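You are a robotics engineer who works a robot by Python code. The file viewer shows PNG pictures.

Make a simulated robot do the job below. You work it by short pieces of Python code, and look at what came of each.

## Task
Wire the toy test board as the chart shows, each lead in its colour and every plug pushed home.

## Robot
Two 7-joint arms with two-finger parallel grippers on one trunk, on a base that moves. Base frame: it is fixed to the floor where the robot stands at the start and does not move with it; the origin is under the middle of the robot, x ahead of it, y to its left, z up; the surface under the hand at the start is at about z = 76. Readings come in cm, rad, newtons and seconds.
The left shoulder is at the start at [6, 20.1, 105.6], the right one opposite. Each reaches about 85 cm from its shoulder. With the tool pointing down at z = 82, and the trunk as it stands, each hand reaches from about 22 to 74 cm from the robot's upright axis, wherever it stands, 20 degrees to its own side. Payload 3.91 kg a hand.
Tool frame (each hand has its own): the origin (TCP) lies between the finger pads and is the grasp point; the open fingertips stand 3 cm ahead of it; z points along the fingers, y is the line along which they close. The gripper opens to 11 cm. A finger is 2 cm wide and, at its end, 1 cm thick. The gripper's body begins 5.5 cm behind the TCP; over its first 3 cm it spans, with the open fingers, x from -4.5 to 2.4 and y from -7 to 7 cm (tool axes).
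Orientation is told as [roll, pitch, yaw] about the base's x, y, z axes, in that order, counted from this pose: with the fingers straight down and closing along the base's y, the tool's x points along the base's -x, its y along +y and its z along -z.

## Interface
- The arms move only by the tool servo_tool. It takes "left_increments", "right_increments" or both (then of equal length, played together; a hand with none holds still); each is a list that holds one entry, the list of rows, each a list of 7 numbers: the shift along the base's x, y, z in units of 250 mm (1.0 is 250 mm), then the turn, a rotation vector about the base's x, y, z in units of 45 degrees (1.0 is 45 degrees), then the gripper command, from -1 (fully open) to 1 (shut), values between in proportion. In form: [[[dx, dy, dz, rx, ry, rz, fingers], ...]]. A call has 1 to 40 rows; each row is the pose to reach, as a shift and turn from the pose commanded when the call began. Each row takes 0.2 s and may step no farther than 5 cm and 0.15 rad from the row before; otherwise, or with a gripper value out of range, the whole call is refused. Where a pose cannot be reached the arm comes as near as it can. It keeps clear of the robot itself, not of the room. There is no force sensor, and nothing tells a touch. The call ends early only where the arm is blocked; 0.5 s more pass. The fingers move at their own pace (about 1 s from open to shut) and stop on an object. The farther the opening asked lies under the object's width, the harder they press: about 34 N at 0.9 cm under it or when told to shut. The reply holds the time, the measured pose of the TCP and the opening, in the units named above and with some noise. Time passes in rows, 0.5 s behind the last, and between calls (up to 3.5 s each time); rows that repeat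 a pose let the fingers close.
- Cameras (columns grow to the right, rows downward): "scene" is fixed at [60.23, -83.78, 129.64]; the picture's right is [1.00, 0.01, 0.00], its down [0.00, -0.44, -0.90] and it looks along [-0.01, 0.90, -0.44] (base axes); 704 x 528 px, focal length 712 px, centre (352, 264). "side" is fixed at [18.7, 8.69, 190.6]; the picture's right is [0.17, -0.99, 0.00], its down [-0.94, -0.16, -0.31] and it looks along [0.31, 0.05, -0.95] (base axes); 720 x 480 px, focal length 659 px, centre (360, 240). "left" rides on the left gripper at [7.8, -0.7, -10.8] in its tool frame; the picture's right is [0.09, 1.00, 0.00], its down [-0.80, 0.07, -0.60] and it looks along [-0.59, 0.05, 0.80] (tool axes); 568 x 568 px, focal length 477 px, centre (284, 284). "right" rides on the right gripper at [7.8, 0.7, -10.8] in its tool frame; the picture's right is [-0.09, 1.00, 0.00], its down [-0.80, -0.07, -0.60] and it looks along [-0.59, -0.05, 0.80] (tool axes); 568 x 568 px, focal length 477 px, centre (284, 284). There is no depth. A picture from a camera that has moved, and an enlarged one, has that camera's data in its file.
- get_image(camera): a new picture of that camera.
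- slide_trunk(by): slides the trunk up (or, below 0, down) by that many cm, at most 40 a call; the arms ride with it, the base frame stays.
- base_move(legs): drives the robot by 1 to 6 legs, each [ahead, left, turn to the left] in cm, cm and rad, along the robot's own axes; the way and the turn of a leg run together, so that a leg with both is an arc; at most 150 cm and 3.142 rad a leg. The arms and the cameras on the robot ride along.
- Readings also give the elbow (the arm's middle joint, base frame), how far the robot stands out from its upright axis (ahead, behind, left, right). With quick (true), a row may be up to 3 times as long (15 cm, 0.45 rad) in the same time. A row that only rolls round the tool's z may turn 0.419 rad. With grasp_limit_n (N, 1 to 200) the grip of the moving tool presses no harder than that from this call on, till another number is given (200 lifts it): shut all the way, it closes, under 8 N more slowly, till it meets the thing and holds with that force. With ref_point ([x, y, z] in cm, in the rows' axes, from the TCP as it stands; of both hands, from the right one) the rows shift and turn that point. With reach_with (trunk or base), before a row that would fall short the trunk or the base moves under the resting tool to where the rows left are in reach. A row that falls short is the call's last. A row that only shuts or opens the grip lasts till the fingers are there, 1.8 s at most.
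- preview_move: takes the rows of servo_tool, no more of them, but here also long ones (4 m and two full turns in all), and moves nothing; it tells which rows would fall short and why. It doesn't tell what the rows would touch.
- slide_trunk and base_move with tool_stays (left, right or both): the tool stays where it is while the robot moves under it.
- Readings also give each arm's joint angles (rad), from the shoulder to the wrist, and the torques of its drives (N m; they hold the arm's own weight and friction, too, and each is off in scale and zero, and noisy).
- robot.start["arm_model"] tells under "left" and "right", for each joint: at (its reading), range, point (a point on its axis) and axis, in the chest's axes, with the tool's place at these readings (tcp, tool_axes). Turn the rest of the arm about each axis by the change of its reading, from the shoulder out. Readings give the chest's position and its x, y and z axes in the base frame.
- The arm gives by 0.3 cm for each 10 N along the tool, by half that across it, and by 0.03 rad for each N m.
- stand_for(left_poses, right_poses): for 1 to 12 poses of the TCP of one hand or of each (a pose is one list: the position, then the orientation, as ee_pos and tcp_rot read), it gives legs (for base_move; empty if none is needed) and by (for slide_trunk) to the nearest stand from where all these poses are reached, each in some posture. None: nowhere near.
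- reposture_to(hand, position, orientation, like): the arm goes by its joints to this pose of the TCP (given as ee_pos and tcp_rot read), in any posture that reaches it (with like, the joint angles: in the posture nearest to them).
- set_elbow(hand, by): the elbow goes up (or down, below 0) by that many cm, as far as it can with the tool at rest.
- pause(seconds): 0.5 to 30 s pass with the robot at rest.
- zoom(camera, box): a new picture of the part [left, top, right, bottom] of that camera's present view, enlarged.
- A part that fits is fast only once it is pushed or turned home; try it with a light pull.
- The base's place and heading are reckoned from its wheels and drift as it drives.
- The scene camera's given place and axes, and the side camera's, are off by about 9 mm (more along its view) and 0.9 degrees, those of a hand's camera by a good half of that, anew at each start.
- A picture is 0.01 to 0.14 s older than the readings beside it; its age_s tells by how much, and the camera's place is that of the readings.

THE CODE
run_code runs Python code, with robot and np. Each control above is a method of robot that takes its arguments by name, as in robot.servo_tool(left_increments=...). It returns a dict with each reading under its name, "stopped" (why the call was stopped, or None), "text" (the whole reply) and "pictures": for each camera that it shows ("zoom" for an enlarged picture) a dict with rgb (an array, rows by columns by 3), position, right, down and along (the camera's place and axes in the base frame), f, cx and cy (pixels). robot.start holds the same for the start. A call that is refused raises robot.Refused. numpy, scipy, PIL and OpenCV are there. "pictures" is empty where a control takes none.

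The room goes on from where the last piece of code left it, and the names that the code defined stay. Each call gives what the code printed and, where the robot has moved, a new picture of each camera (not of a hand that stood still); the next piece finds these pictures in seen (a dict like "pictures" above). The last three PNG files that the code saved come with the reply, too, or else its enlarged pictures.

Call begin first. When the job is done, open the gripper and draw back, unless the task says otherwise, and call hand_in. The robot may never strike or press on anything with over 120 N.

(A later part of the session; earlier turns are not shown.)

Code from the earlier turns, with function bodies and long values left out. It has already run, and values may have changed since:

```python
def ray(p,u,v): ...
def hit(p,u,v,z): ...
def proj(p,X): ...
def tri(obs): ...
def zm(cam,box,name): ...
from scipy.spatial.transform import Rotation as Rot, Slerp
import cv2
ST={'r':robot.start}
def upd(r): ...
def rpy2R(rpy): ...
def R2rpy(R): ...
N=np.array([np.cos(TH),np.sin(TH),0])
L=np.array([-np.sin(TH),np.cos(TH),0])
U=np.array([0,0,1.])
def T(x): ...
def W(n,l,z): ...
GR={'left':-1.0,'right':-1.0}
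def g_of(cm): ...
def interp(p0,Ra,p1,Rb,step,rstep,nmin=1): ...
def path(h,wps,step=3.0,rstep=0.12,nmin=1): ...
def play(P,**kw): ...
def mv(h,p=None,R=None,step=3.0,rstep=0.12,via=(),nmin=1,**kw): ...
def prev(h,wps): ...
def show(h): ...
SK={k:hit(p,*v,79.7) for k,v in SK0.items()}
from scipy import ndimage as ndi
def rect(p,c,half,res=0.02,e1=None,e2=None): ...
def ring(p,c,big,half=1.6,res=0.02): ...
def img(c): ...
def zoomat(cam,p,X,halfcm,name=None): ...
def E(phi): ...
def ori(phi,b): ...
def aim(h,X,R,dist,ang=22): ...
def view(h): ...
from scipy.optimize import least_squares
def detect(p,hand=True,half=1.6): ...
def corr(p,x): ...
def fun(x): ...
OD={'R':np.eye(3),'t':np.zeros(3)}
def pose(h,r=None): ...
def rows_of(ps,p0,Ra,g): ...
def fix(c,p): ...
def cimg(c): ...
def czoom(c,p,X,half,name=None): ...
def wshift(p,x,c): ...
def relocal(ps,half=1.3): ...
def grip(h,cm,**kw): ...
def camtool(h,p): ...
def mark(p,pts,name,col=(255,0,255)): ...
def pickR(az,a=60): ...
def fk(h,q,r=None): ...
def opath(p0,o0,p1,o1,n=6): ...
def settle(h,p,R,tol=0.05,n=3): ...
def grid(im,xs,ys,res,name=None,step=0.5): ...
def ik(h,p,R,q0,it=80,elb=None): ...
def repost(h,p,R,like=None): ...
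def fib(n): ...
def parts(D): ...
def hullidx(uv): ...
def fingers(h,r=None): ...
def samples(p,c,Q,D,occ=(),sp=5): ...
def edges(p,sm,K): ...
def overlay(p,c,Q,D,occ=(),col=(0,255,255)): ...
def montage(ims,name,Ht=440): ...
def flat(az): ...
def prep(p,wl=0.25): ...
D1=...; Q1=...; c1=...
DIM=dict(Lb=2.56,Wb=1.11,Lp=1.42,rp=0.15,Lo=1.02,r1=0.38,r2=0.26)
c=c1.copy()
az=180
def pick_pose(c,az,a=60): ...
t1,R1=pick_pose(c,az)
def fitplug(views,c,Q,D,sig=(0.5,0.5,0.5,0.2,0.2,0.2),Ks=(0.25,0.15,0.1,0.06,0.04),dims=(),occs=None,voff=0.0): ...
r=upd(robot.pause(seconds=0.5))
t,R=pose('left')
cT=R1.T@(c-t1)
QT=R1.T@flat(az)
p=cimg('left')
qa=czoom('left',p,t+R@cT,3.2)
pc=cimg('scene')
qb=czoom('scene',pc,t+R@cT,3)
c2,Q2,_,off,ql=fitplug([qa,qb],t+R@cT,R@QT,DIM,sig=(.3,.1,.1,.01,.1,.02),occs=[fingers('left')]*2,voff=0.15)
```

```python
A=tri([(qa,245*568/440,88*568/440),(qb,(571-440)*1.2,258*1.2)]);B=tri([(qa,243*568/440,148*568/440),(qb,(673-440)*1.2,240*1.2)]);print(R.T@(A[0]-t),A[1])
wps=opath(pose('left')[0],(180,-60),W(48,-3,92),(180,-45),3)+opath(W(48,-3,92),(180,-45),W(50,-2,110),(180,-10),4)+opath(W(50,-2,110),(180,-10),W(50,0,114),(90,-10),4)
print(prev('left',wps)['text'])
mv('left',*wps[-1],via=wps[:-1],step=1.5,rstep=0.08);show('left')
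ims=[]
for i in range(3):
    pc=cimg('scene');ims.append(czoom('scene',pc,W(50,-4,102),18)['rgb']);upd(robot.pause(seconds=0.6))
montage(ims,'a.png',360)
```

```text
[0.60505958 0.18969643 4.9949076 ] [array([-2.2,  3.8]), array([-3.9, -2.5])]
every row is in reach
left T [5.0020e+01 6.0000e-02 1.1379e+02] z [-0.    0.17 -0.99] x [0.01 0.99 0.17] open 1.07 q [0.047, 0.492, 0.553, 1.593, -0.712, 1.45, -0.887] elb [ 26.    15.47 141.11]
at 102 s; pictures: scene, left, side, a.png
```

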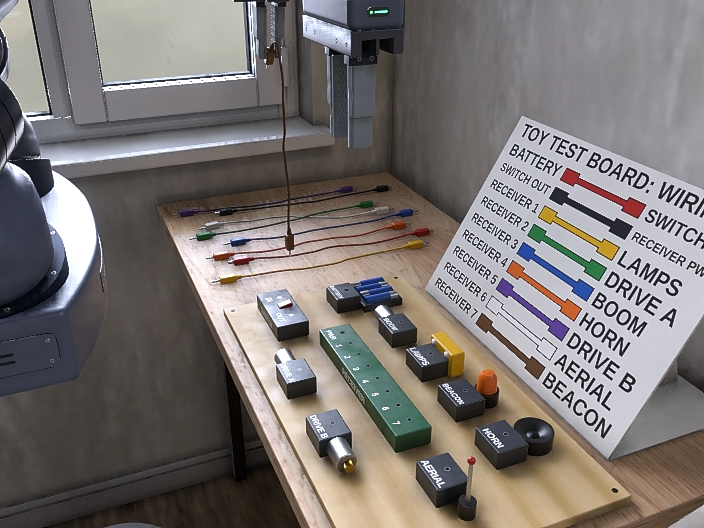

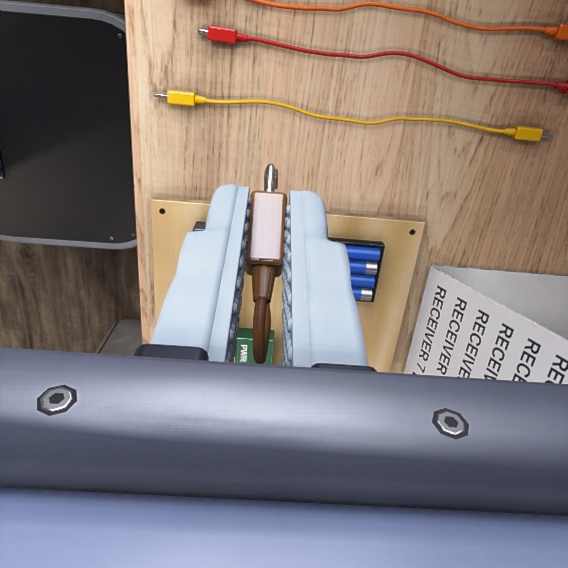

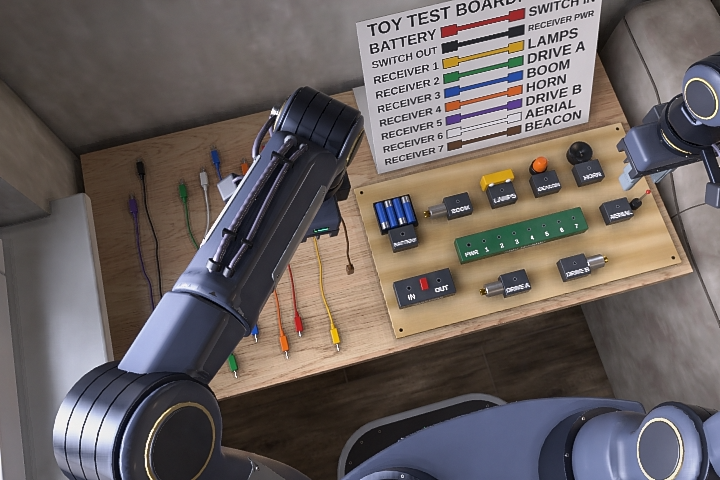

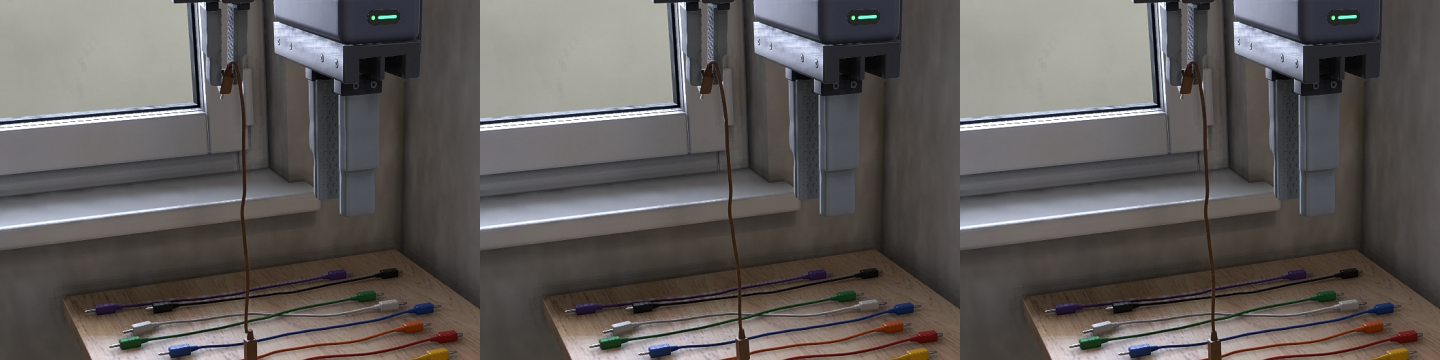

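```python
def pnp(p,half=0.8,keys=None,sr=0.003):
    o=detect(p,half=half)
    if keys: o={k:v for k,v in o.items() if k in keys}
    c=p['position'].copy()
    f=lambda x:np.concatenate([(proj(wshift(p,x,c),SK[k])-uv)/0.1 for k,uv in o.items()]+[x[3:]/sr,x[:3]/0.5])
    s=least_squares(f,np.zeros(6),loss='soft_l1');return s.x,c,o
def wapply(x,c,X): return Rot.from_rotvec(x[3:6]).apply(X-c)+c+x[:3]
Rr=ori(270,30);P0=SK['R6']+W(3,0,7)-Rr@np.array([0.6,0,5.0])
wps=opath(pose('right')[0],(180,0),P0+6*U,(270,30))+[(P0,Rr)]
print(prev('right',wps)['text'])
mv('right',*wps[-1],via=wps[:-1]);show('right')
tipT=np.array([0.6,0,5.0]);last=None
for d in [(0,0,0),(0,0,-1),(0,0,-1),(0,0,-0.5),(0.1,0,0),(0.1,0,0),(-0.1,0,0),(-0.1,0,0),(0,0.1,0),(0,0.1,0),(0,-0.1,0),(0,-0.1,0),(0,0,-0.5),(0,0,-0.5),(0,0,0)]:
    row=[float(v) for v in np.r_[OD['R'].T@W(*d)/25,0,0,0,GR['right']]]
    upd(robot.servo_tool(right_increments=[[row,row]]));t,R=pose('right');p=cimg('right');x,c,o=pnp(p);a=t+R@tipT;b=wapply(x,c,a)
    if last: print(d,'read',T(a-last[0]),'seen',T(b-last[1]),'diff',T(b-a),x[3:].round(4),len(o))
    last=(a,b)
ims=[]
for i in range(3):
    pc=cimg('scene');ims.append(czoom('scene',pc,W(50,-2,87),4)['rgb']);upd(robot.pause(seconds=0.6))
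montage(ims,'a.png',360)
```

```text
every row is in reach
right T [ 52.99 -45.64  90.97] z [-0.    0.5  -0.86] x [ 0.   -0.86 -0.5 ] open 3.04 q [0.866, 0.895, 0.648, 1.522, -0.405, 0.949, -1.717] elb [ 27.78 -62.09 126.69]
(0, 0, -1) read [ 0.07 -0.04 -0.84] seen [-0.1   0.01 -0.69] diff [-0.1  -0.    0.07] [ 0.0001 -0.0002  0.0003] 2
(0, 0, -1) read [-0.17 -0.1  -1.12] seen [-0.04 -0.16 -1.22] diff [ 0.03 -0.07 -0.04] [ 0.0002 -0.0006  0.0007] 2
(0, 0, -0.5) read [ 0.11  0.   -0.44] seen [ 0.04 -0.02 -0.51] diff [-0.04 -0.1  -0.11] [-0.0001 -0.      0.    ] 1
(0.1, 0, 0) read [ 0.1   0.19 -0.08] seen [ 0.2   0.22 -0.01] diff [ 0.06 -0.06 -0.04] [-0. -0. -0.] 1
(0.1, 0, 0) read [0.11 0.   0.18] seen [0.11 0.18 0.12] diff [ 0.06  0.12 -0.09] [ 0.0001 -0.0001  0.0001] 2
(-0.1, 0, 0) read [-0.12 -0.08 -0.05] seen [-0.22 -0.16  0.06] diff [-0.04  0.03  0.01] [0. 0. 0.] 1
(-0.1, 0, 0) read [-0.01 -0.04  0.02] seen [ 0.1  -0.16 -0.06] diff [ 0.06 -0.09 -0.06] [-0.0001 -0.     -0.    ] 1
(0, 0.1, 0) read [-0.16  0.23 -0.01] seen [-0.22  0.43 -0.07] diff [ 0.    0.11 -0.12] [ 0.     -0.0001  0.0001] 2
(0, 0.1, 0) read [0.13 0.21 0.04] seen [0.17 0.11 0.15] diff [ 0.05  0.01 -0.  ] [ 0.0004 -0.0012  0.0013] 2
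(0, -0.1, 0) read [ 0.   -0.02  0.  ] seen [ 0.01 -0.04 -0.  ] diff [ 0.06 -0.01 -0.01] [ 0.0004 -0.0012  0.0013] 2
(0, -0.1, 0) read [-0.13 -0.27  0.05] seen [-0.15 -0.31  0.03] diff [ 0.04 -0.05 -0.03] [-0. -0. -0.] 1
(0, 0, -0.5) read [-0.02 -0.05 -0.51] seen [-0.03  0.01 -0.45] diff [0.03 0.02 0.03] [ 0. -0. -0.] 1
(0, 0, -0.5) read [ 0.16  0.17 -0.67] seen [ 0.15  0.2  -0.68] diff [0.02 0.05 0.02] [ 0.0001 -0.0001  0.0002] 2
(0, 0, 0) read [-0.01 -0.02 -0.  ] seen [-0.03 -0.02 -0.01] diff [0.01 0.05 0.01] [ 0.0002 -0.0002  0.0002] 2
at 117 s; pictures: scene, right, side, a.png
```

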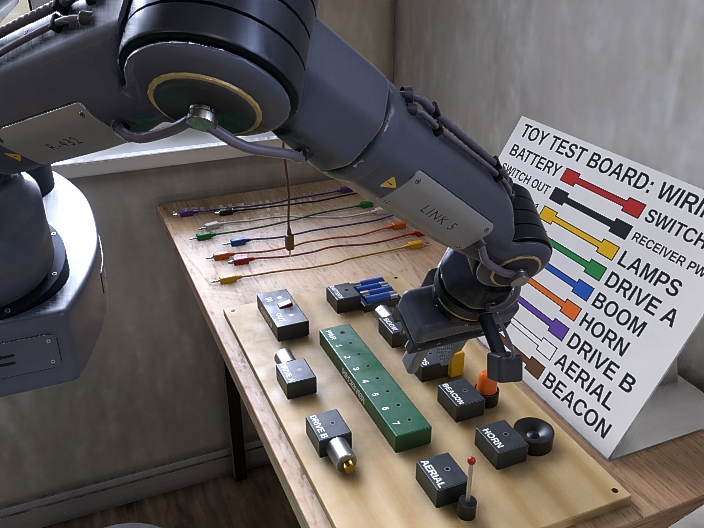

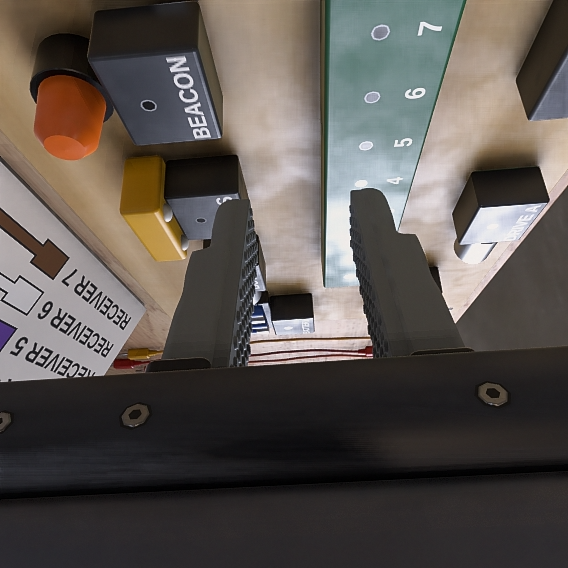

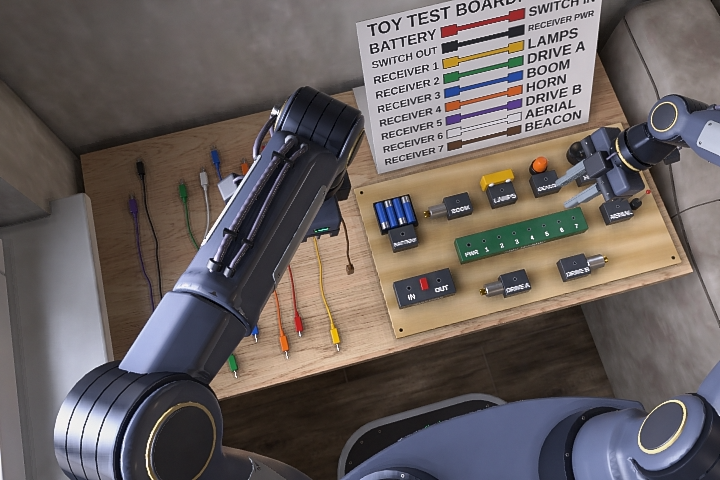

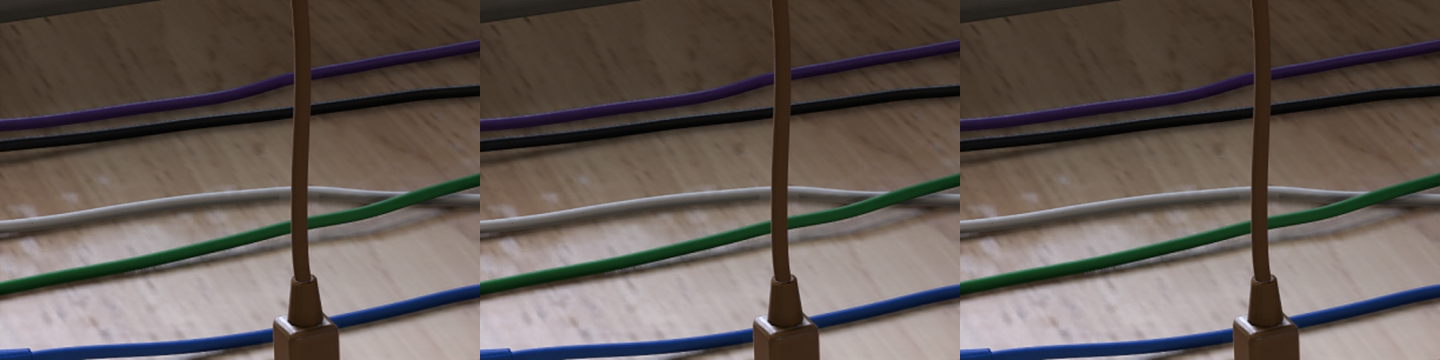

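```python
def ring(p,c,big,half=1.6,res=0.02):
    im,X=rect(p,c,half,res);g=im.astype('f4').mean(2)
    r0=0.345 if big else 0.255
    k=int((r0+0.2)/res);a=np.arange(-k,k+1)*res;rr=np.hypot(*np.meshgrid(a,a));best=None
    for inner in(-0.6,-0.2,0.3,0.75):
        t=np.where(rr<r0-0.04,inner,np.where(rr<r0+0.04,1.,0.));t=ndi.gaussian_filter(t,1.3).astype('f4')
        m=cv2.matchTemplate(g,t,cv2.TM_CCOEFF_NORMED)
        if best is None or m.max()>best.max(): best=m
    m=best;i,j=np.unravel_index(m.argmax(),m.shape);s=m[i,j];di=dj=0
    if 0<i<m.shape[0]-1 and 0<j<m.shape[1]-1:
        di=0.5*(m[i-1,j]-m[i+1,j])/(m[i-1,j]-2*s+m[i+1,j]);dj=0.5*(m[i,j-1]-m[i,j+1])/(m[i,j-1]-2*s+m[i,j+1])
    else: s=0
    return X[i+k,j+k]+dj*res*(-L)+di*res*(-N),float(s)
p=cimg('right');print({k:round(ring(p,SK[k],False,0.9)[1],2) for k in('R7','R6','R5','R4','BEACON','LAMPS')})
def nudge(h,d,n=2,rv=(0,0,0)):
    rows=[[float(v) for v in np.r_[OD['R'].T@np.array(d)*min(1,(k+1)/max(n-1,1))/25,OD['R'].T@np.array(rv)*min(1,(k+1)/max(n-1,1))/(np.pi/4),GR[h]]] for k in range(n)]
    return upd(robot.servo_tool(**{h+'_increments':[rows]}))
first=None;cum=np.zeros(3)
for d in [(0,0,0)]+[(0.03,0,0)]*6+[(0,0,0.04)]*6+[(0,-0.06,0)]*4+[(0,0,0.2),(0,0,-0.2)]*4:
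    nudge('right',W(*d));t,R=pose('right');p=cimg('right');x,c,o=pnp(p,0.9);a=t+R@tipT;b=wapply(x,c,a);cum+=W(*d)
    if first is None: first=(a,b)
    print(d,'read-cmd',T(a-first[0]-cum),'seen-cmd',T(b-first[1]-cum),len(o),ST['r']['right_tcp_rot'])
```

```text
{'R7': 0.86, 'R6': 0.93, 'R5': 0.96, 'R4': 0.8, 'BEACON': 0.93, 'LAMPS': 0.82}
(0, 0, 0) read-cmd [0. 0. 0.] seen-cmd [0. 0. 0.] 8 [-0.001, -0.526, 2.0]
(0.03, 0, 0) read-cmd [-0.03  0.    0.  ] seen-cmd [-0.03 -0.    0.  ] 8 [-0.001, -0.526, 2.0]
(0.03, 0, 0) read-cmd [-0.09 -0.11 -0.  ] seen-cmd [-0.05 -0.11 -0.04] 6 [0.0, -0.529, 2.001]
(0.03, 0, 0) read-cmd [-0.11 -0.12 -0.01] seen-cmd [-0.08 -0.12 -0.04] 7 [-0.001, -0.527, 1.999]
(0.03, 0, 0) read-cmd [ 0.01 -0.07  0.01] seen-cmd [ 0.19 -0.14 -0.03] 8 [-0.001, -0.527, 1.999]
(0.03, 0, 0) read-cmd [-0.02 -0.07  0.  ] seen-cmd [ 0.17 -0.13 -0.05] 8 [-0.001, -0.527, 1.999]
(0.03, 0, 0) read-cmd [-0.05 -0.07  0.01] seen-cmd [ 0.14 -0.13 -0.03] 8 [-0.001, -0.527, 1.999]
(0, 0, 0.04) read-cmd [-0.05 -0.08 -0.03] seen-cmd [ 0.14 -0.14 -0.07] 8 [-0.001, -0.527, 1.999]
(0, 0, 0.04) read-cmd [-0.13 -0.14  0.15] seen-cmd [-0.11 -0.25  0.06] 8 [-0.001, -0.527, 1.999]
(0, 0, 0.04) read-cmd [-0.14 -0.13  0.1 ] seen-cmd [-0.12 -0.25  0.01] 8 [-0.001, -0.527, 1.999]
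(0, 0, 0.04) read-cmd [-0.14 -0.13  0.05] seen-cmd [-0.12 -0.25 -0.05] 7 [-0.001, -0.527, 1.999]
(0, 0, 0.04) read-cmd [ 0.08 -0.09  0.17] seen-cmd [ 0.06 -0.18  0.14] 7 [-0.001, -0.527, 1.999]
(0, 0, 0.04) read-cmd [-0.06 -0.17  0.08] seen-cmd [-0.23 -0.18 -0.  ] 7 [-0.001, -0.527, 1.999]
(0, -0.06, 0) read-cmd [-0.05 -0.15  0.1 ] seen-cmd [-0.01 -0.12  0.09] 7 [0.002, -0.528, 2.001]
(0, -0.06, 0) read-cmd [-0.03 -0.06  0.09] seen-cmd [ 0.02 -0.02  0.07] 7 [0.001, -0.526, 2.0]
(0, -0.06, 0) read-cmd [-0.19 -0.22  0.  ] seen-cmd [-0.15 -0.2   0.06] 8 [0.001, -0.526, 2.0]
(0, -0.06, 0) read-cmd [-0.06 -0.14  0.11] seen-cmd [-0.07 -0.2   0.02] 8 [0.001, -0.526, 2.0]
(0, 0, 0.2) read-cmd [-0.11 -0.24  0.15] seen-cmd [-0.08 -0.37  0.16] 8 [0.001, -0.526, 2.0]
(0, 0, -0.2) read-cmd [-0.17 -0.19  0.1 ] seen-cmd [-0.21 -0.22  0.09] 8 [0.001, -0.526, 2.0]
(0, 0, 0.2) read-cmd [-0.11 -0.2   0.05] seen-cmd [-0.14 -0.25  0.01] 8 [0.001, -0.526, 2.0]
(0, 0, -0.2) read-cmd [-0.06 -0.1   0.13] seen-cmd [-0.18 -0.25  0.06] 8 [0.001, -0.526, 2.0]
(0, 0, 0.2) read-cmd [-0.06 -0.13  0.02] seen-cmd [-0.05 -0.13 -0.01] 8 [0.001, -0.526, 2.0]
(0, 0, -0.2) read-cmd [-0.07 -0.17  0.19] seen-cmd [-0.04 -0.29  0.12] 8 [0.0, -0.529, 2.001]
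(0, 0, 0.2) read-cmd [-0.   -0.01  0.05] seen-cmd [-0.03  0.05 -0.01] 8 [-0.001, -0.527, 2.0]
(0, 0, -0.2) read-cmd [-0.11 -0.13  0.03] seen-cmd [-0.04 -0.05 -0.02] 8 [-0.001, -0.527, 2.0]
at 130 s; pictures: scene, right, side
```

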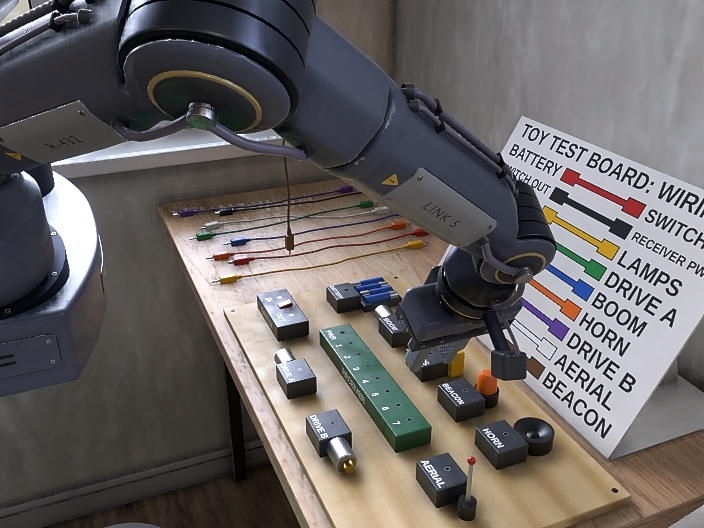

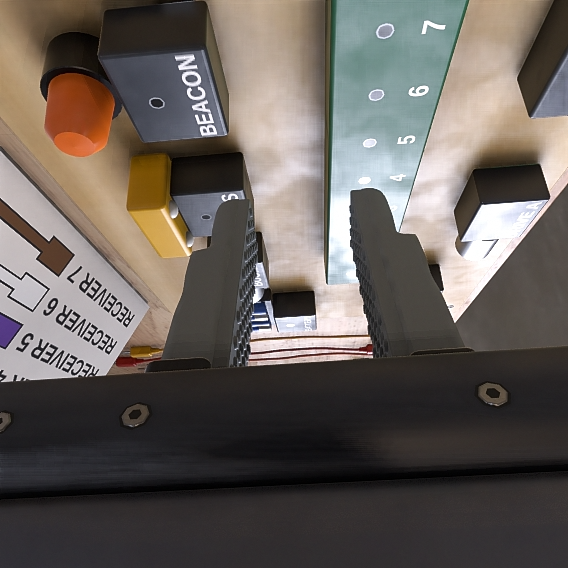

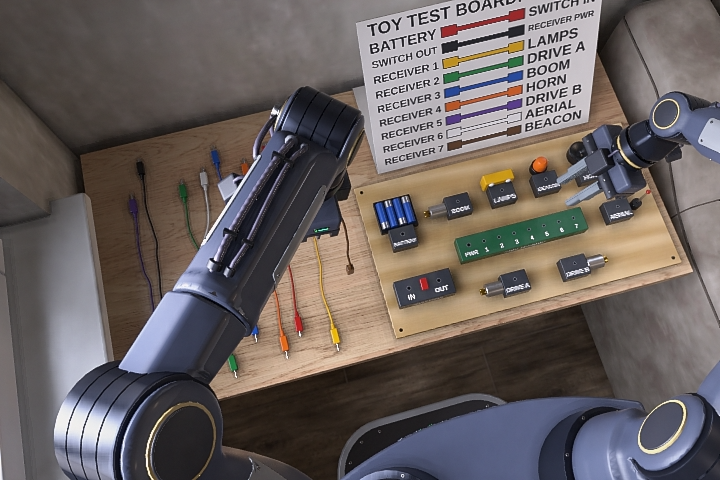

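```python
CMD={h:pose(h) for h in('left','right')}
def resync(h): CMD[h]=pose(h)
def path(h,wps,step=3.0,rstep=0.12,nmin=1):
    p,R=CMD[h];out=[]
    for q,Q in wps:
        q=p if q is None else np.array(q,float);Q=R if Q is None else Q
        out+=interp(p,R,q,Q,step,rstep,nmin);p,R=q,Q
    return out
def play(P,gain=0.25,**kw):
    n=max(len(v) for v in P.values())
    P={h:v+[v[-1]]*(n-len(v)) for h,v in P.items()}
    for i in range(0,n,40):
        a={h+'_increments':[rows_of(v[i:i+40],*CMD[h],GR[h])] for h,v in P.items()}
        r=upd(robot.servo_tool(**a,**kw))
        for h,v in P.items(): CMD[h]=v[min(i+39,n-1)]
        bad=[h for h in P if np.linalg.norm(pose(h)[0]-CMD[h][0])>1.0 or Rot.from_matrix(pose(h)[1]@CMD[h][1].T).magnitude()>0.06]
        if r.get('stopped') or bad or 'out of reach' in r['text']:
            for h in P: resync(h)
            print(r['text']); raise RuntimeError('move fell short %s'%bad)
    for h in P:
        a,A=pose(h);p,R=CMD[h];CMD[h]=(p+gain*(a-p),Rot.from_rotvec(gain*Rot.from_matrix(A@R.T).as_rotvec()).as_matrix()@R)
    return r
def prev(h,wps):
    ps=path(h,wps,step=8,rstep=0.3)
    return robot.preview_move(**{h+'_increments':[rows_of(ps,*CMD[h],GR[h])]})
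def go(h,wps,**kw):
    t=prev(h,wps)['text']
    if not t.startswith('every'): raise RuntimeError(t)
    return mv(h,*wps[-1],via=wps[:-1],**kw)
def nudge(h,d,n=1,gain=0): return mv(h,CMD[h][0]+np.array(d),None,nmin=n,gain=gain)
def coarse(p,c,Q,D,occ=(),rad=1.0,sm_cm=0.025):
    sc=p['f']/((c-p['position'])@p['along']);k=min(1,50/sc)
    if 'gx' not in p:
        f=cv2.GaussianBlur(cv2.resize(p['rgb'],None,fx=k,fy=k,interpolation=cv2.INTER_AREA).astype('f4'),(0,0),1.1)+12;lg=np.log(f)
        lab=np.dstack([lg.mean(2)*20,(lg[...,0]-lg[...,1])*70,(lg[...,1]-lg[...,2])*70]).astype('f4')
        p['gx']=cv2.Sobel(lab,cv2.CV_32F,1,0)/8;p['gy']=cv2.Sobel(lab,cv2.CV_32F,0,1)/8;p['k']=k
    k=p['k'];r=int(rad*sc*k);gx,gy=[np.pad(p[g],((r+2,r+2),(r+2,r+2),(0,0))) for g in('gx','gy')];Sx=0;sm=samples(p,c,Q,D,occ,sp=max(3,0.07*sc))
    for s in sm:
        u,v=np.round(s[5]*k-0.5).astype(int)+2;n=s[4];a=gx[v:v+2*r+1,u:u+2*r+1];b=gy[v:v+2*r+1,u:u+2*r+1]
        gn=np.linalg.norm(a*n[0]+b*n[1],axis=2);gt=np.linalg.norm(-a*n[1]+b*n[0],axis=2)
        Sx=Sx+np.clip(gn-gt,0,None)/(gn+1.5)
    Sx=Sx/len(sm);i,j=np.unravel_index(Sx.argmax(),Sx.shape)
    return proj(p,c)+np.array([j-r,i-r])/k,float(Sx.max())
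def hangQ(phi): return np.array([-U,np.cross(E(phi),-U),E(phi)]).T
pc=cimg('scene');ps=cimg('side');X,res=tri([(pc,289.5,241),(ps,350,268)]);print(T(X),res)
GT=np.array([-0.25,0,2.75])   # plug centre in the tool frame for the hanging grip
Rr=ori(255,30);tg=X-Rr@GT
go('right',[(CMD['right'][0]+7*U,None),(tg+7*E(255)+6*U,Rr),(tg+5*E(255)+1*U,Rr)]);show('right')
p=cimg('right');qa=czoom('right',p,X,3.8);pc=cimg('scene');qb=czoom('scene',pc,X,3.8)
montage([qa['rgb'],qb['rgb']],'a.png',528)
```

```text
[50.37 -5.18 83.86] [array([ 0.6, -0.2]), array([0.1, 0.6])]
right T [ 48.56 -11.42  87.08] z [ 0.13  0.48 -0.87] x [-0.22 -0.84 -0.5 ] open 3.04 q [-0.14, 1.045, 0.185, 1.85, -0.394, 0.093, -0.716] elb [ 39.33 -37.87 130.69]
at 134 s; pictures: scene, right, side, a.png
```

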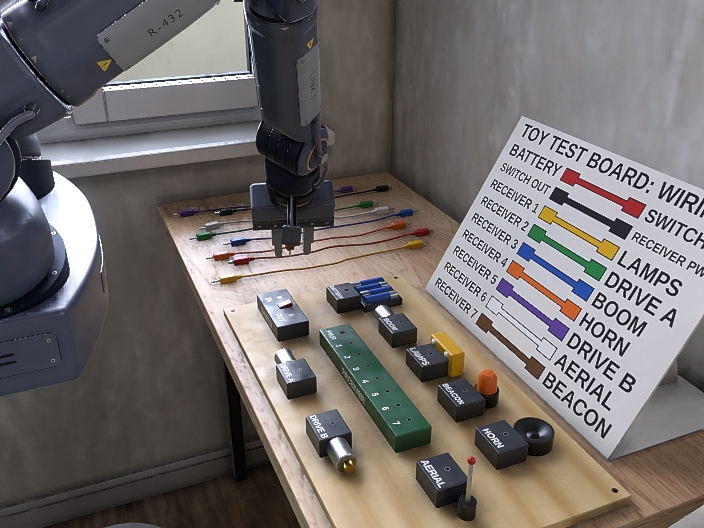

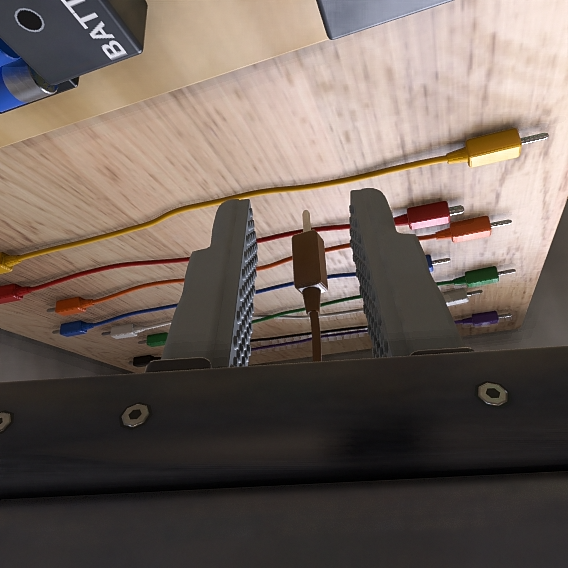

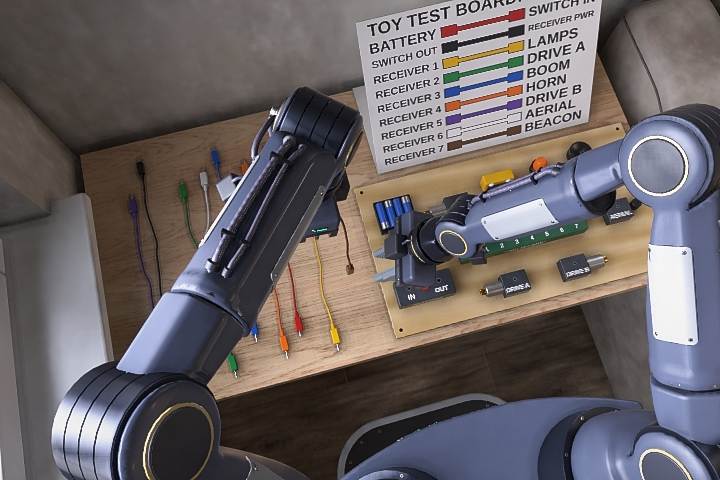

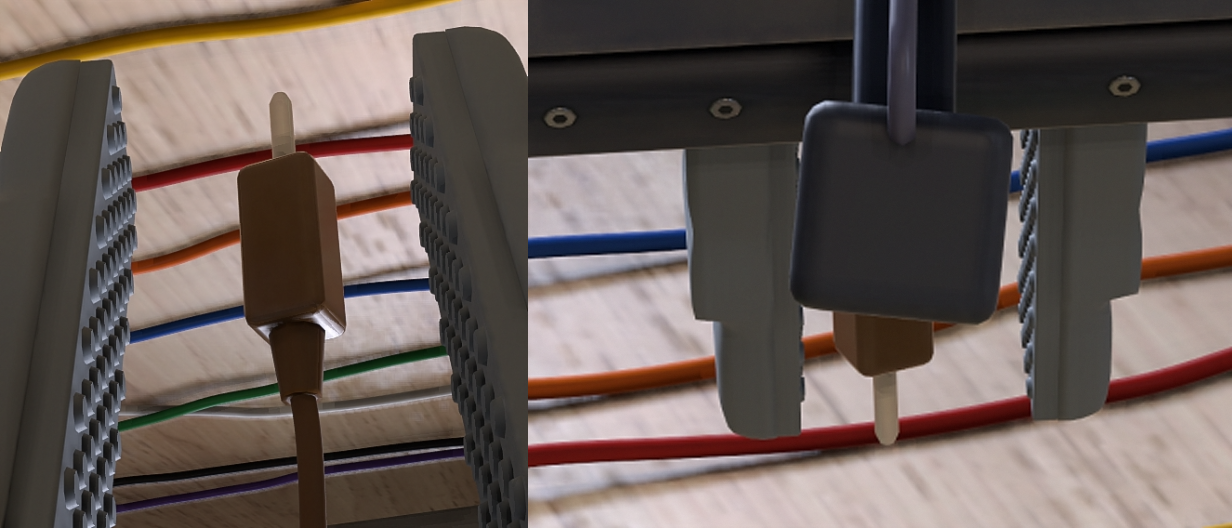

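```python
def locate(views,c,Qs,D,occs=None,rad=1.0,sig=(.3,.3,.3,.15,.1,.1),voff=0.1,Ks=(0.1,0.07,0.05,0.04)):
    occs=occs or [()]*len(views);best=None
    for Q in Qs:
        o=[coarse(p,c,Q,D,oc,rad) for p,oc in zip(views,occs)];s=sum(x[1] for x in o)
        if best is None or s>best[0]: best=(s,Q,o)
    s,Q,o=best
    if len(views)>1: c1,res=tri([(p,*x[0]) for p,x in zip(views,o)])
    else:
        a,d=ray(views[0],*o[0][0]);n=Q[:,2];c1=a+d*((c-a)@n)/(d@n);res=0
    vs=[]
    for p,x in zip(views,o):
        v=dict(p);e=x[0]-proj(p,c1);v['cx']+=e[0];v['cy']+=e[1];vs.append(v)
    c2,Q2,_,off,ql=fitplug(vs,c1,Q,D,sig=sig,Ks=Ks,occs=occs,voff=voff)
    ims=[overlay(v,c2+f,Q2,D,oc) for v,f,oc in zip(vs,off,occs)]
    if len(views)>1: c2,res=tri([(p,*proj(v,c2+f)) for p,v,f in zip(views,vs,off)])
    return c2,Q2,ims,([round(x[1],2) for x in o],ql,res)
ps=cimg('side');qs=czoom('side',ps,X,4.5)
c,Q,ims,info=locate([qa,qs],X,[hangQ(a) for a in(240,255,270,285,300)],DIM,[fingers('right'),()]);print(T(c),T(Q.T),info);montage(ims,'a.png')
for phi in(255,270,285):
  for pt in (c,W(46,-22,90),W(50,-25,92)):
    Rr=ori(phi,30);print(phi,T(pt),ik('right',pt-Rr@GT,Rr,[0.2,0.9,0.4,1.7,-0.4,0.6,-1.2]))
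```

```text
[50.15 -5.13 83.67] [[ 0.01  0.05 -1.  ]
 [ 0.99  0.12  0.01]
 [ 0.12 -0.99 -0.05]] ([0.57, 0.47], [0.84, 0.79], [array([-10.6,   4.3]), array([1.1, 8. ])])
255 [50.15 -5.13 83.67] (array([-0.26,  1.15,  0.16,  1.72, -0.34,  0.11, -0.68]), 0.0, array([ 40.28, -33.28, 129.13]))
255 [ 46. -22.  90.] (array([ 0.25,  0.75,  0.34,  2.09, -0.35,  0.21, -1.01]), 0.0, array([ 32.9 , -49.67, 134.69]))
255 [ 50. -25.  92.] (array([ 0.36,  0.73,  0.42,  1.95, -0.3 ,  0.39, -1.11]), 0.001, array([ 31.66, -52.05, 134.3 ]))
270 [50.15 -5.13 83.67] (array([-0.11,  1.2 ,  0.33,  1.61, -0.42,  0.34, -0.94]), 0.0, array([ 41.78, -36.93, 126.14]))
270 [ 46. -22.  90.] (array([ 0.34,  0.81,  0.46,  1.98, -0.37,  0.43, -1.24]), 0.0, array([ 33.62, -51.63, 132.45]))
270 [ 50. -25.  92.] (array([ 0.42,  0.8 ,  0.51,  1.84, -0.33,  0.61, -1.34]), 0.0, array([ 32.7 , -53.23, 132.16]))
285 [50.15 -5.13 83.67] (array([-0.03,  1.26,  0.44,  1.48, -0.45,  0.57, -1.21]), 0.0, array([ 42.68, -38.32, 123.4 ]))
285 [ 46. -22.  90.] (array([ 0.37,  0.88,  0.53,  1.86, -0.4 ,  0.65, -1.45]), 0.0, array([ 34.77, -52.18, 130.46]))
285 [ 50. -25.  92.] (array([ 0.43,  0.87,  0.57,  1.71, -0.37,  0.81, -1.53]), 0.0, array([ 34.15, -53.41, 130.11]))
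at 134 s; pictures: a.png
```

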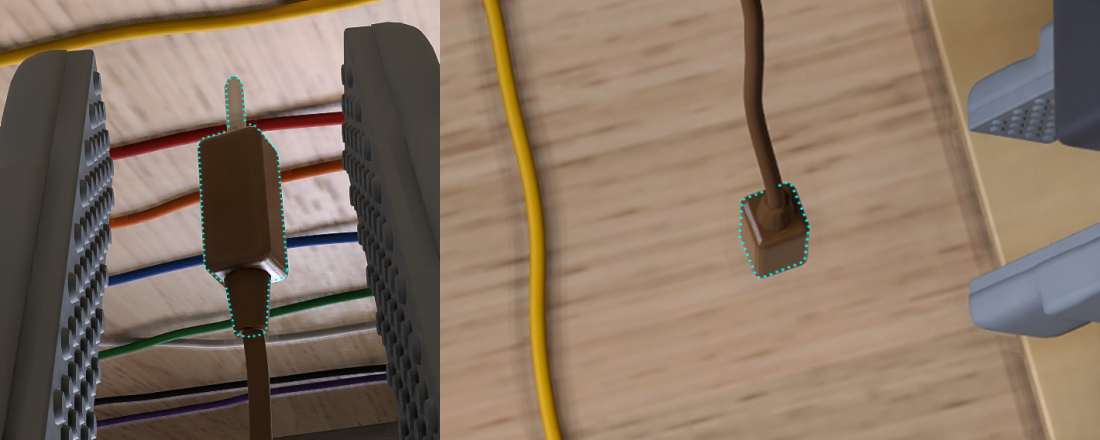

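```python
def RfromQ(Q,b):
    b=np.radians(b);p,w=Q[:,0],Q[:,2];z=np.cos(b)*p-np.sin(b)*w;x=np.cos(b)*w+np.sin(b)*p
    return np.array([x,np.cross(z,x),z]).T
GT=np.array([-0.4,0,2.85]);BH=33
a_,d_=ray(qa,*(proj(qa,c)-info[2][0]));ch=a_+d_*((c-a_)@d_);print(T(ch))
Rr=RfromQ(Q,BH);tg=ch-Rr@GT
go('right',[(tg+4*Q[:,2],Rr),(tg+1.5*Q[:,2],Rr)],step=1.2,rstep=0.08);show('right')
p=cimg('right');qa=czoom('right',p,ch,3.5);ps=cimg('side');qs=czoom('side',ps,c,4.5)
c2,Q2,ims,info=locate([qa],ch,[Q],DIM,[fingers('right')],rad=0.7);print(T(c2),T(Q2.T),info)
t,R=pose('right');print(R.T@(c2-t),R.T@(ch-t));montage(ims+[qs['rgb']],'a.png')
```

```text
[50.   -5.11 83.62]
right T [50.49 -8.47 85.79] z [-0.06  0.59 -0.81] x [ 0.11 -0.8  -0.59] open 3.04 q [0.131, 1.257, 0.525, 1.602, -0.543, 0.431, -1.115] elb [ 42.52 -43.22 121.95]
[50.16 -5.73 84.02] [[ 0.01  0.05 -1.  ]
 [ 0.99  0.14  0.02]
 [ 0.14 -0.99 -0.05]] ([0.6], [0.69], 0)
[-1.17911293  0.0155145   3.05060029] [-1.46320591  0.09612294  3.74574388]
at 136 s; pictures: scene, right, side, a.png
```

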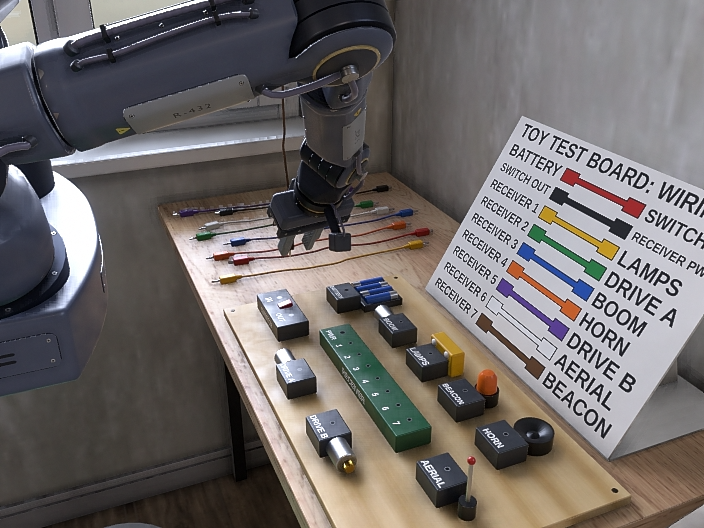

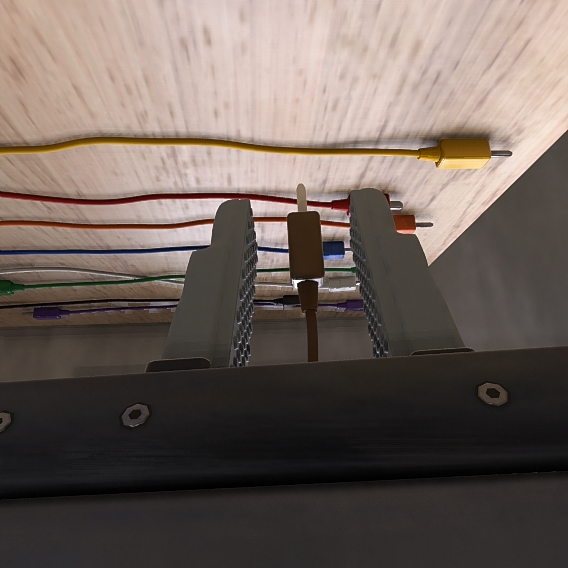

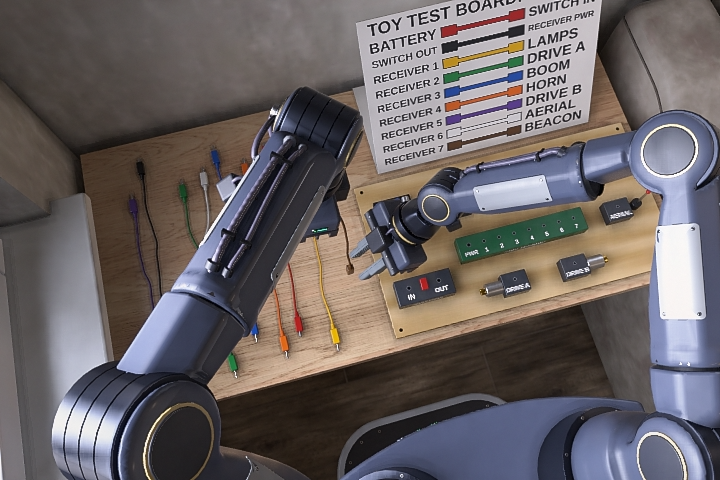

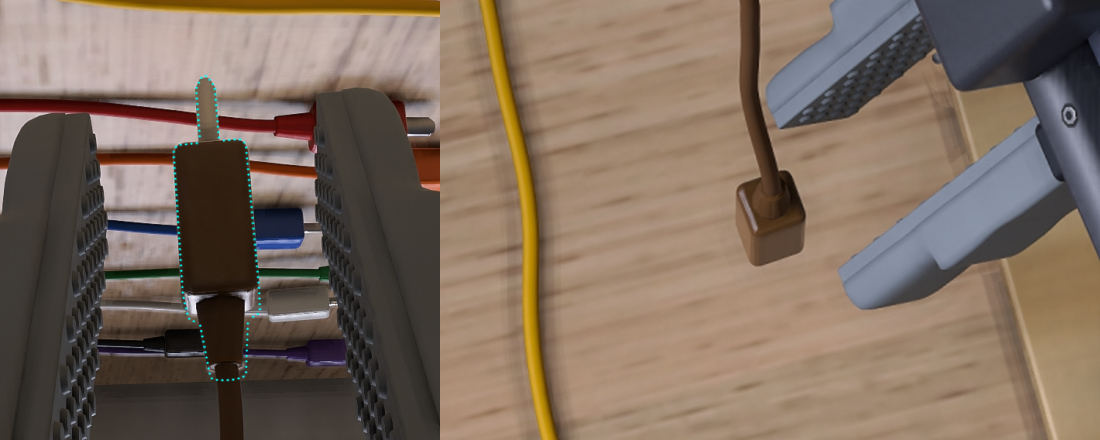

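```python
mv('right',tg,Rr,step=0.5)
p=cimg('right');q0=czoom('right',p,ch,3.5);ps=cimg('side');qs=czoom('side',ps,c,4.5)
r=grip('right',0);r=upd(robot.pause(seconds=0.5));print(r['right_opening'])
IH={'right':(GT.copy(),Rr.T@Q),'left':(cT-0.15*QT[:,0],QT)}
def both(wl,wr,**kw):
    P={'left':path('left',wl,**kw),'right':path('right',wr,**kw)};n=max(map(len,P.values()))
    for h in P: P[h]=[P[h][min(len(P[h])-1,int(np.ceil((i+1)*len(P[h])/n))-1)] for i in range(n)] if 0 else resample([CMD[h]]+P[h],n)
    k=max(1,int(np.ceil(n/40)))
    t=robot.preview_move(**{h+'_increments':[rows_of(P[h][::-1][::k][::-1],*CMD[h],GR[h])] for h in P})['text']
    if not t.startswith('every'): raise RuntimeError(t)
    return play(P)
def resample(ps,n):
    s=np.linspace(0,len(ps)-1,n+1)[1:];sl=Slerp(np.arange(len(ps)),Rot.from_matrix([R for p,R in ps]));X=np.array([p for p,R in ps])
    return [(np.array([np.interp(u,np.arange(len(ps)),X[:,j]) for j in range(3)]),sl(u).as_matrix()) for u in s]
both([(W(52,-4,108),ori(90,0))],[(tg+W(0,-6,4),ori(270,30)),(W(48,-19,92),ori(225,15)),(W(48,-21,92),ori(165,5))],step=2,rstep=0.1)
show('left');show('right')
t,R=pose('right');X=t+R@IH['right'][0];p=cimg('right');qa=czoom('right',p,X+R@[0,0,0.5],3.);pc=cimg('scene');qb=czoom('scene',pc,X,3.)
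montage([q0['rgb'],qs['rgb']],'b.png');montage([qa['rgb'],qb['rgb']],'a.png',528)
```

```text
1.1
left T [ 51.89  -4.03 108.12] z [-0.    0.01 -1.  ] x [-0.    1.    0.01] open 1.07 q [0.091, 0.621, 0.583, 1.614, -0.689, 1.244, -0.838] elb [ 29.79  15.41 138.64]
right T [ 48.15 -20.96  91.95] z [ 0.08 -0.03 -1.  ] x [-0.96  0.25 -0.08] open 1.1 q [-0.771, 0.937, -0.532, 1.859, 0.094, 0.501, 0.586] elb [ 30.1  -24.76 138.49]
at 144 s; pictures: scene, right, left, side, b.png, a.png
```

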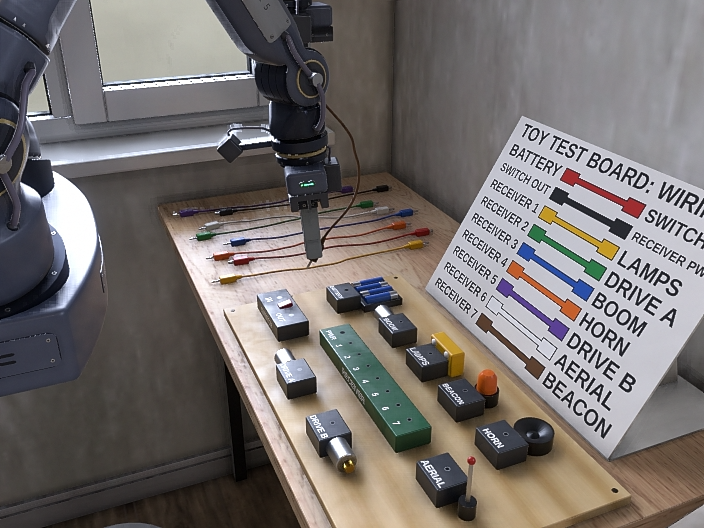

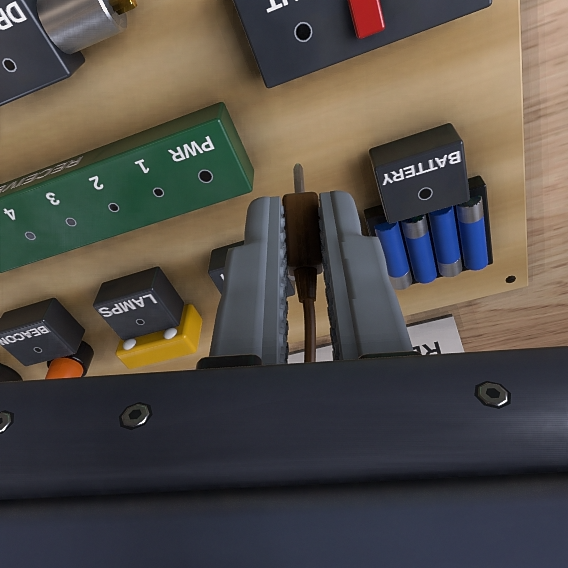

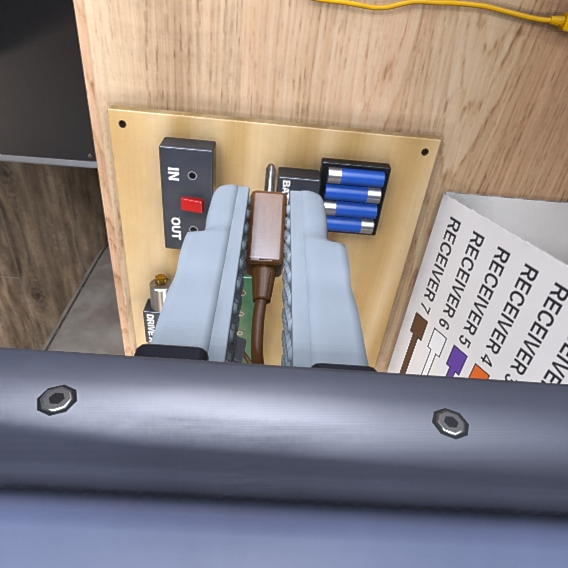

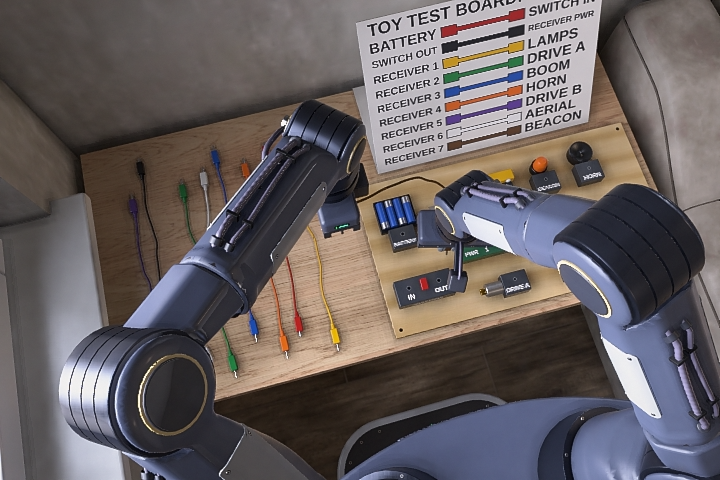

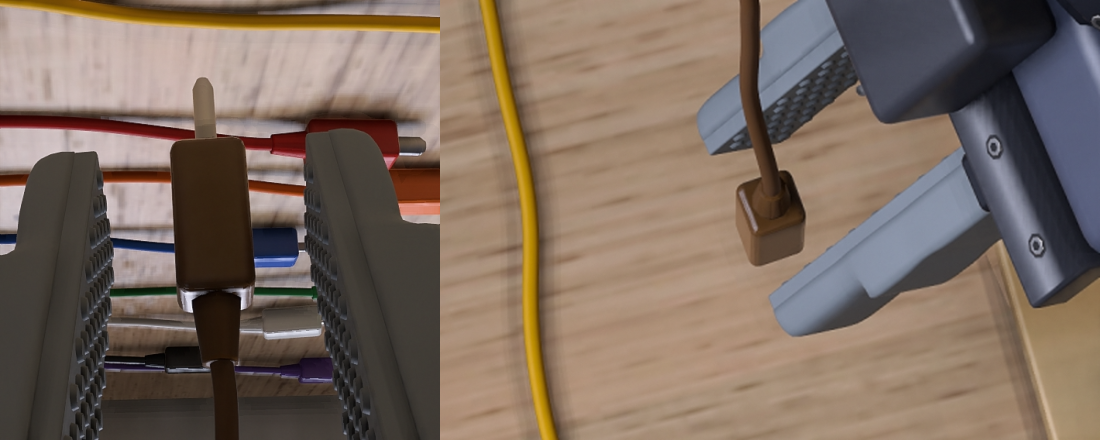

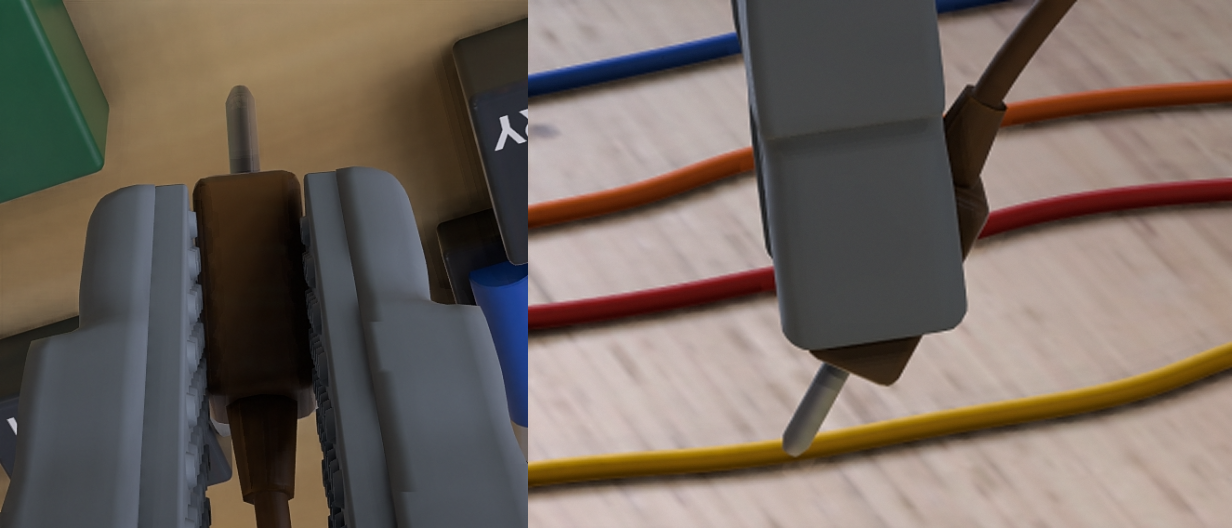

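```python
def inhand(h,D,others,rad=0.5,name='a.png'):
    t,R=pose(h);cT,QT=IH[h];p=cimg(h);x,c0,o=pnp(p,0.9)
    if len(o)<3: x=np.zeros(6)
    t=wapply(x,c0,t);R=Rot.from_rotvec(x[3:]).as_matrix()@R;X=t+R@cT
    occ=[wapply(x,c0,f) for f in fingers(h)]
    vs=[wshift(czoom(h,p,X+R@[0,0,0.5],3.),x,c0)]
    for cam in others:
        pc=cimg(cam);v=czoom(cam,pc,X,3.2)
        if cam in('left','right'):
            x2,c2,o2=pnp(pc,0.9);print(cam,len(o2),x2.round(3))
            if len(o2)>=3: v=wshift(v,x2,c2)
        vs.append(v)
    Q=R@QT;Qs=[Q@Rot.from_rotvec([0,a,0]).as_matrix() for a in(-.1,-.05,0,.05,.1)]
    c,Q,ims,info=locate(vs,X,Qs,D,[occ]*len(vs),rad=rad,sig=(.2,.2,.2,.005,.06,.01));montage(ims,name)
    cT,QT=R.T@(c-t),R.T@Q;print(h,'pnp',len(o),T(x[:3]),'c',cT.round(3),'axis',QT[:,0].round(3),'b',np.degrees(np.arctan2(QT[0,0],QT[2,0])).round(1),info)
    return cT,QT
res=inhand('right',DIM,['scene'])
```

```text
right pnp 9 [ 0.1   0.03 -0.07] c [-0.398 -0.161  2.641] axis [ 0.551 -0.003  0.834] b 33.4 ([0.58, 0.61], [0.78, 0.78], [array([0.1, 0.3]), array([-0.2,  0.2])])
at 144 s; pictures: a.png
```

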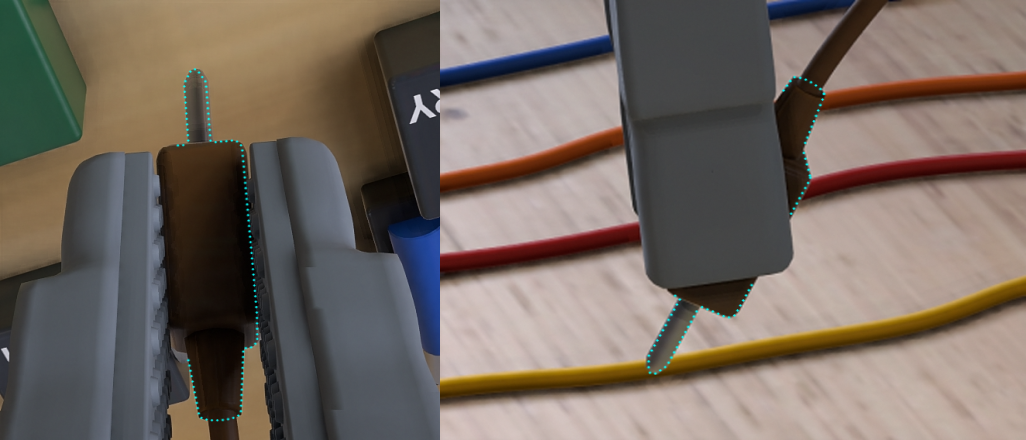

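```python
IH['right']=res
def tipT(h,D): cT,QT=IH[h];return cT+QT[:,0]*(D['Lb']/2+D['Lp'])
def insR(h,phi): return hangQ(phi)@IH[h][1].T
def at(h,tip,phi,D=None): R=insR(h,phi);return (np.array(tip)-R@tipT(h,D or DIM),R)
IH['left']=(np.array([-0.68,0.15,2.68]),QT)
both([at('left',W(51,-14,98),90),at('left',W(50,-30,93),90),at('left',SK['R7']+6*U,90)],
     [at('right',W(50,-31,91),225),at('right',W(53,-47,92),260),at('right',W(56,-61,93),265)],step=2,rstep=0.1)
show('left');show('right')
res=inhand('left',DIM,['scene'])
```

```text
left T [ 49.72 -44.32  90.2 ] z [ 0.   -0.5  -0.87] x [ 0.    0.87 -0.5 ] open 1.07 q [-0.466, 1.438, 0.485, 1.117, -0.611, 0.595, -0.555] elb [ 40.2   -7.96 122.7 ]
right T [ 55.89 -62.82  97.65] z [ 0.05  0.55 -0.83] x [-0.08 -0.83 -0.55] open 1.1 q [1.051, 1.054, 0.991, 0.908, -0.579, 1.527, -1.826] elb [ 25.05 -65.55 120.46]
left pnp 3 [-0.03  0.18 -0.13] c [-0.738  0.176  2.819] axis [0.526 0.006 0.85 ] b 31.8 ([0.62, 0.6], [0.81, 0.64], [array([0.8, 0.5]), array([-0.8,  0.3])])
at 151 s; pictures: scene, right, left, side, a.png
```

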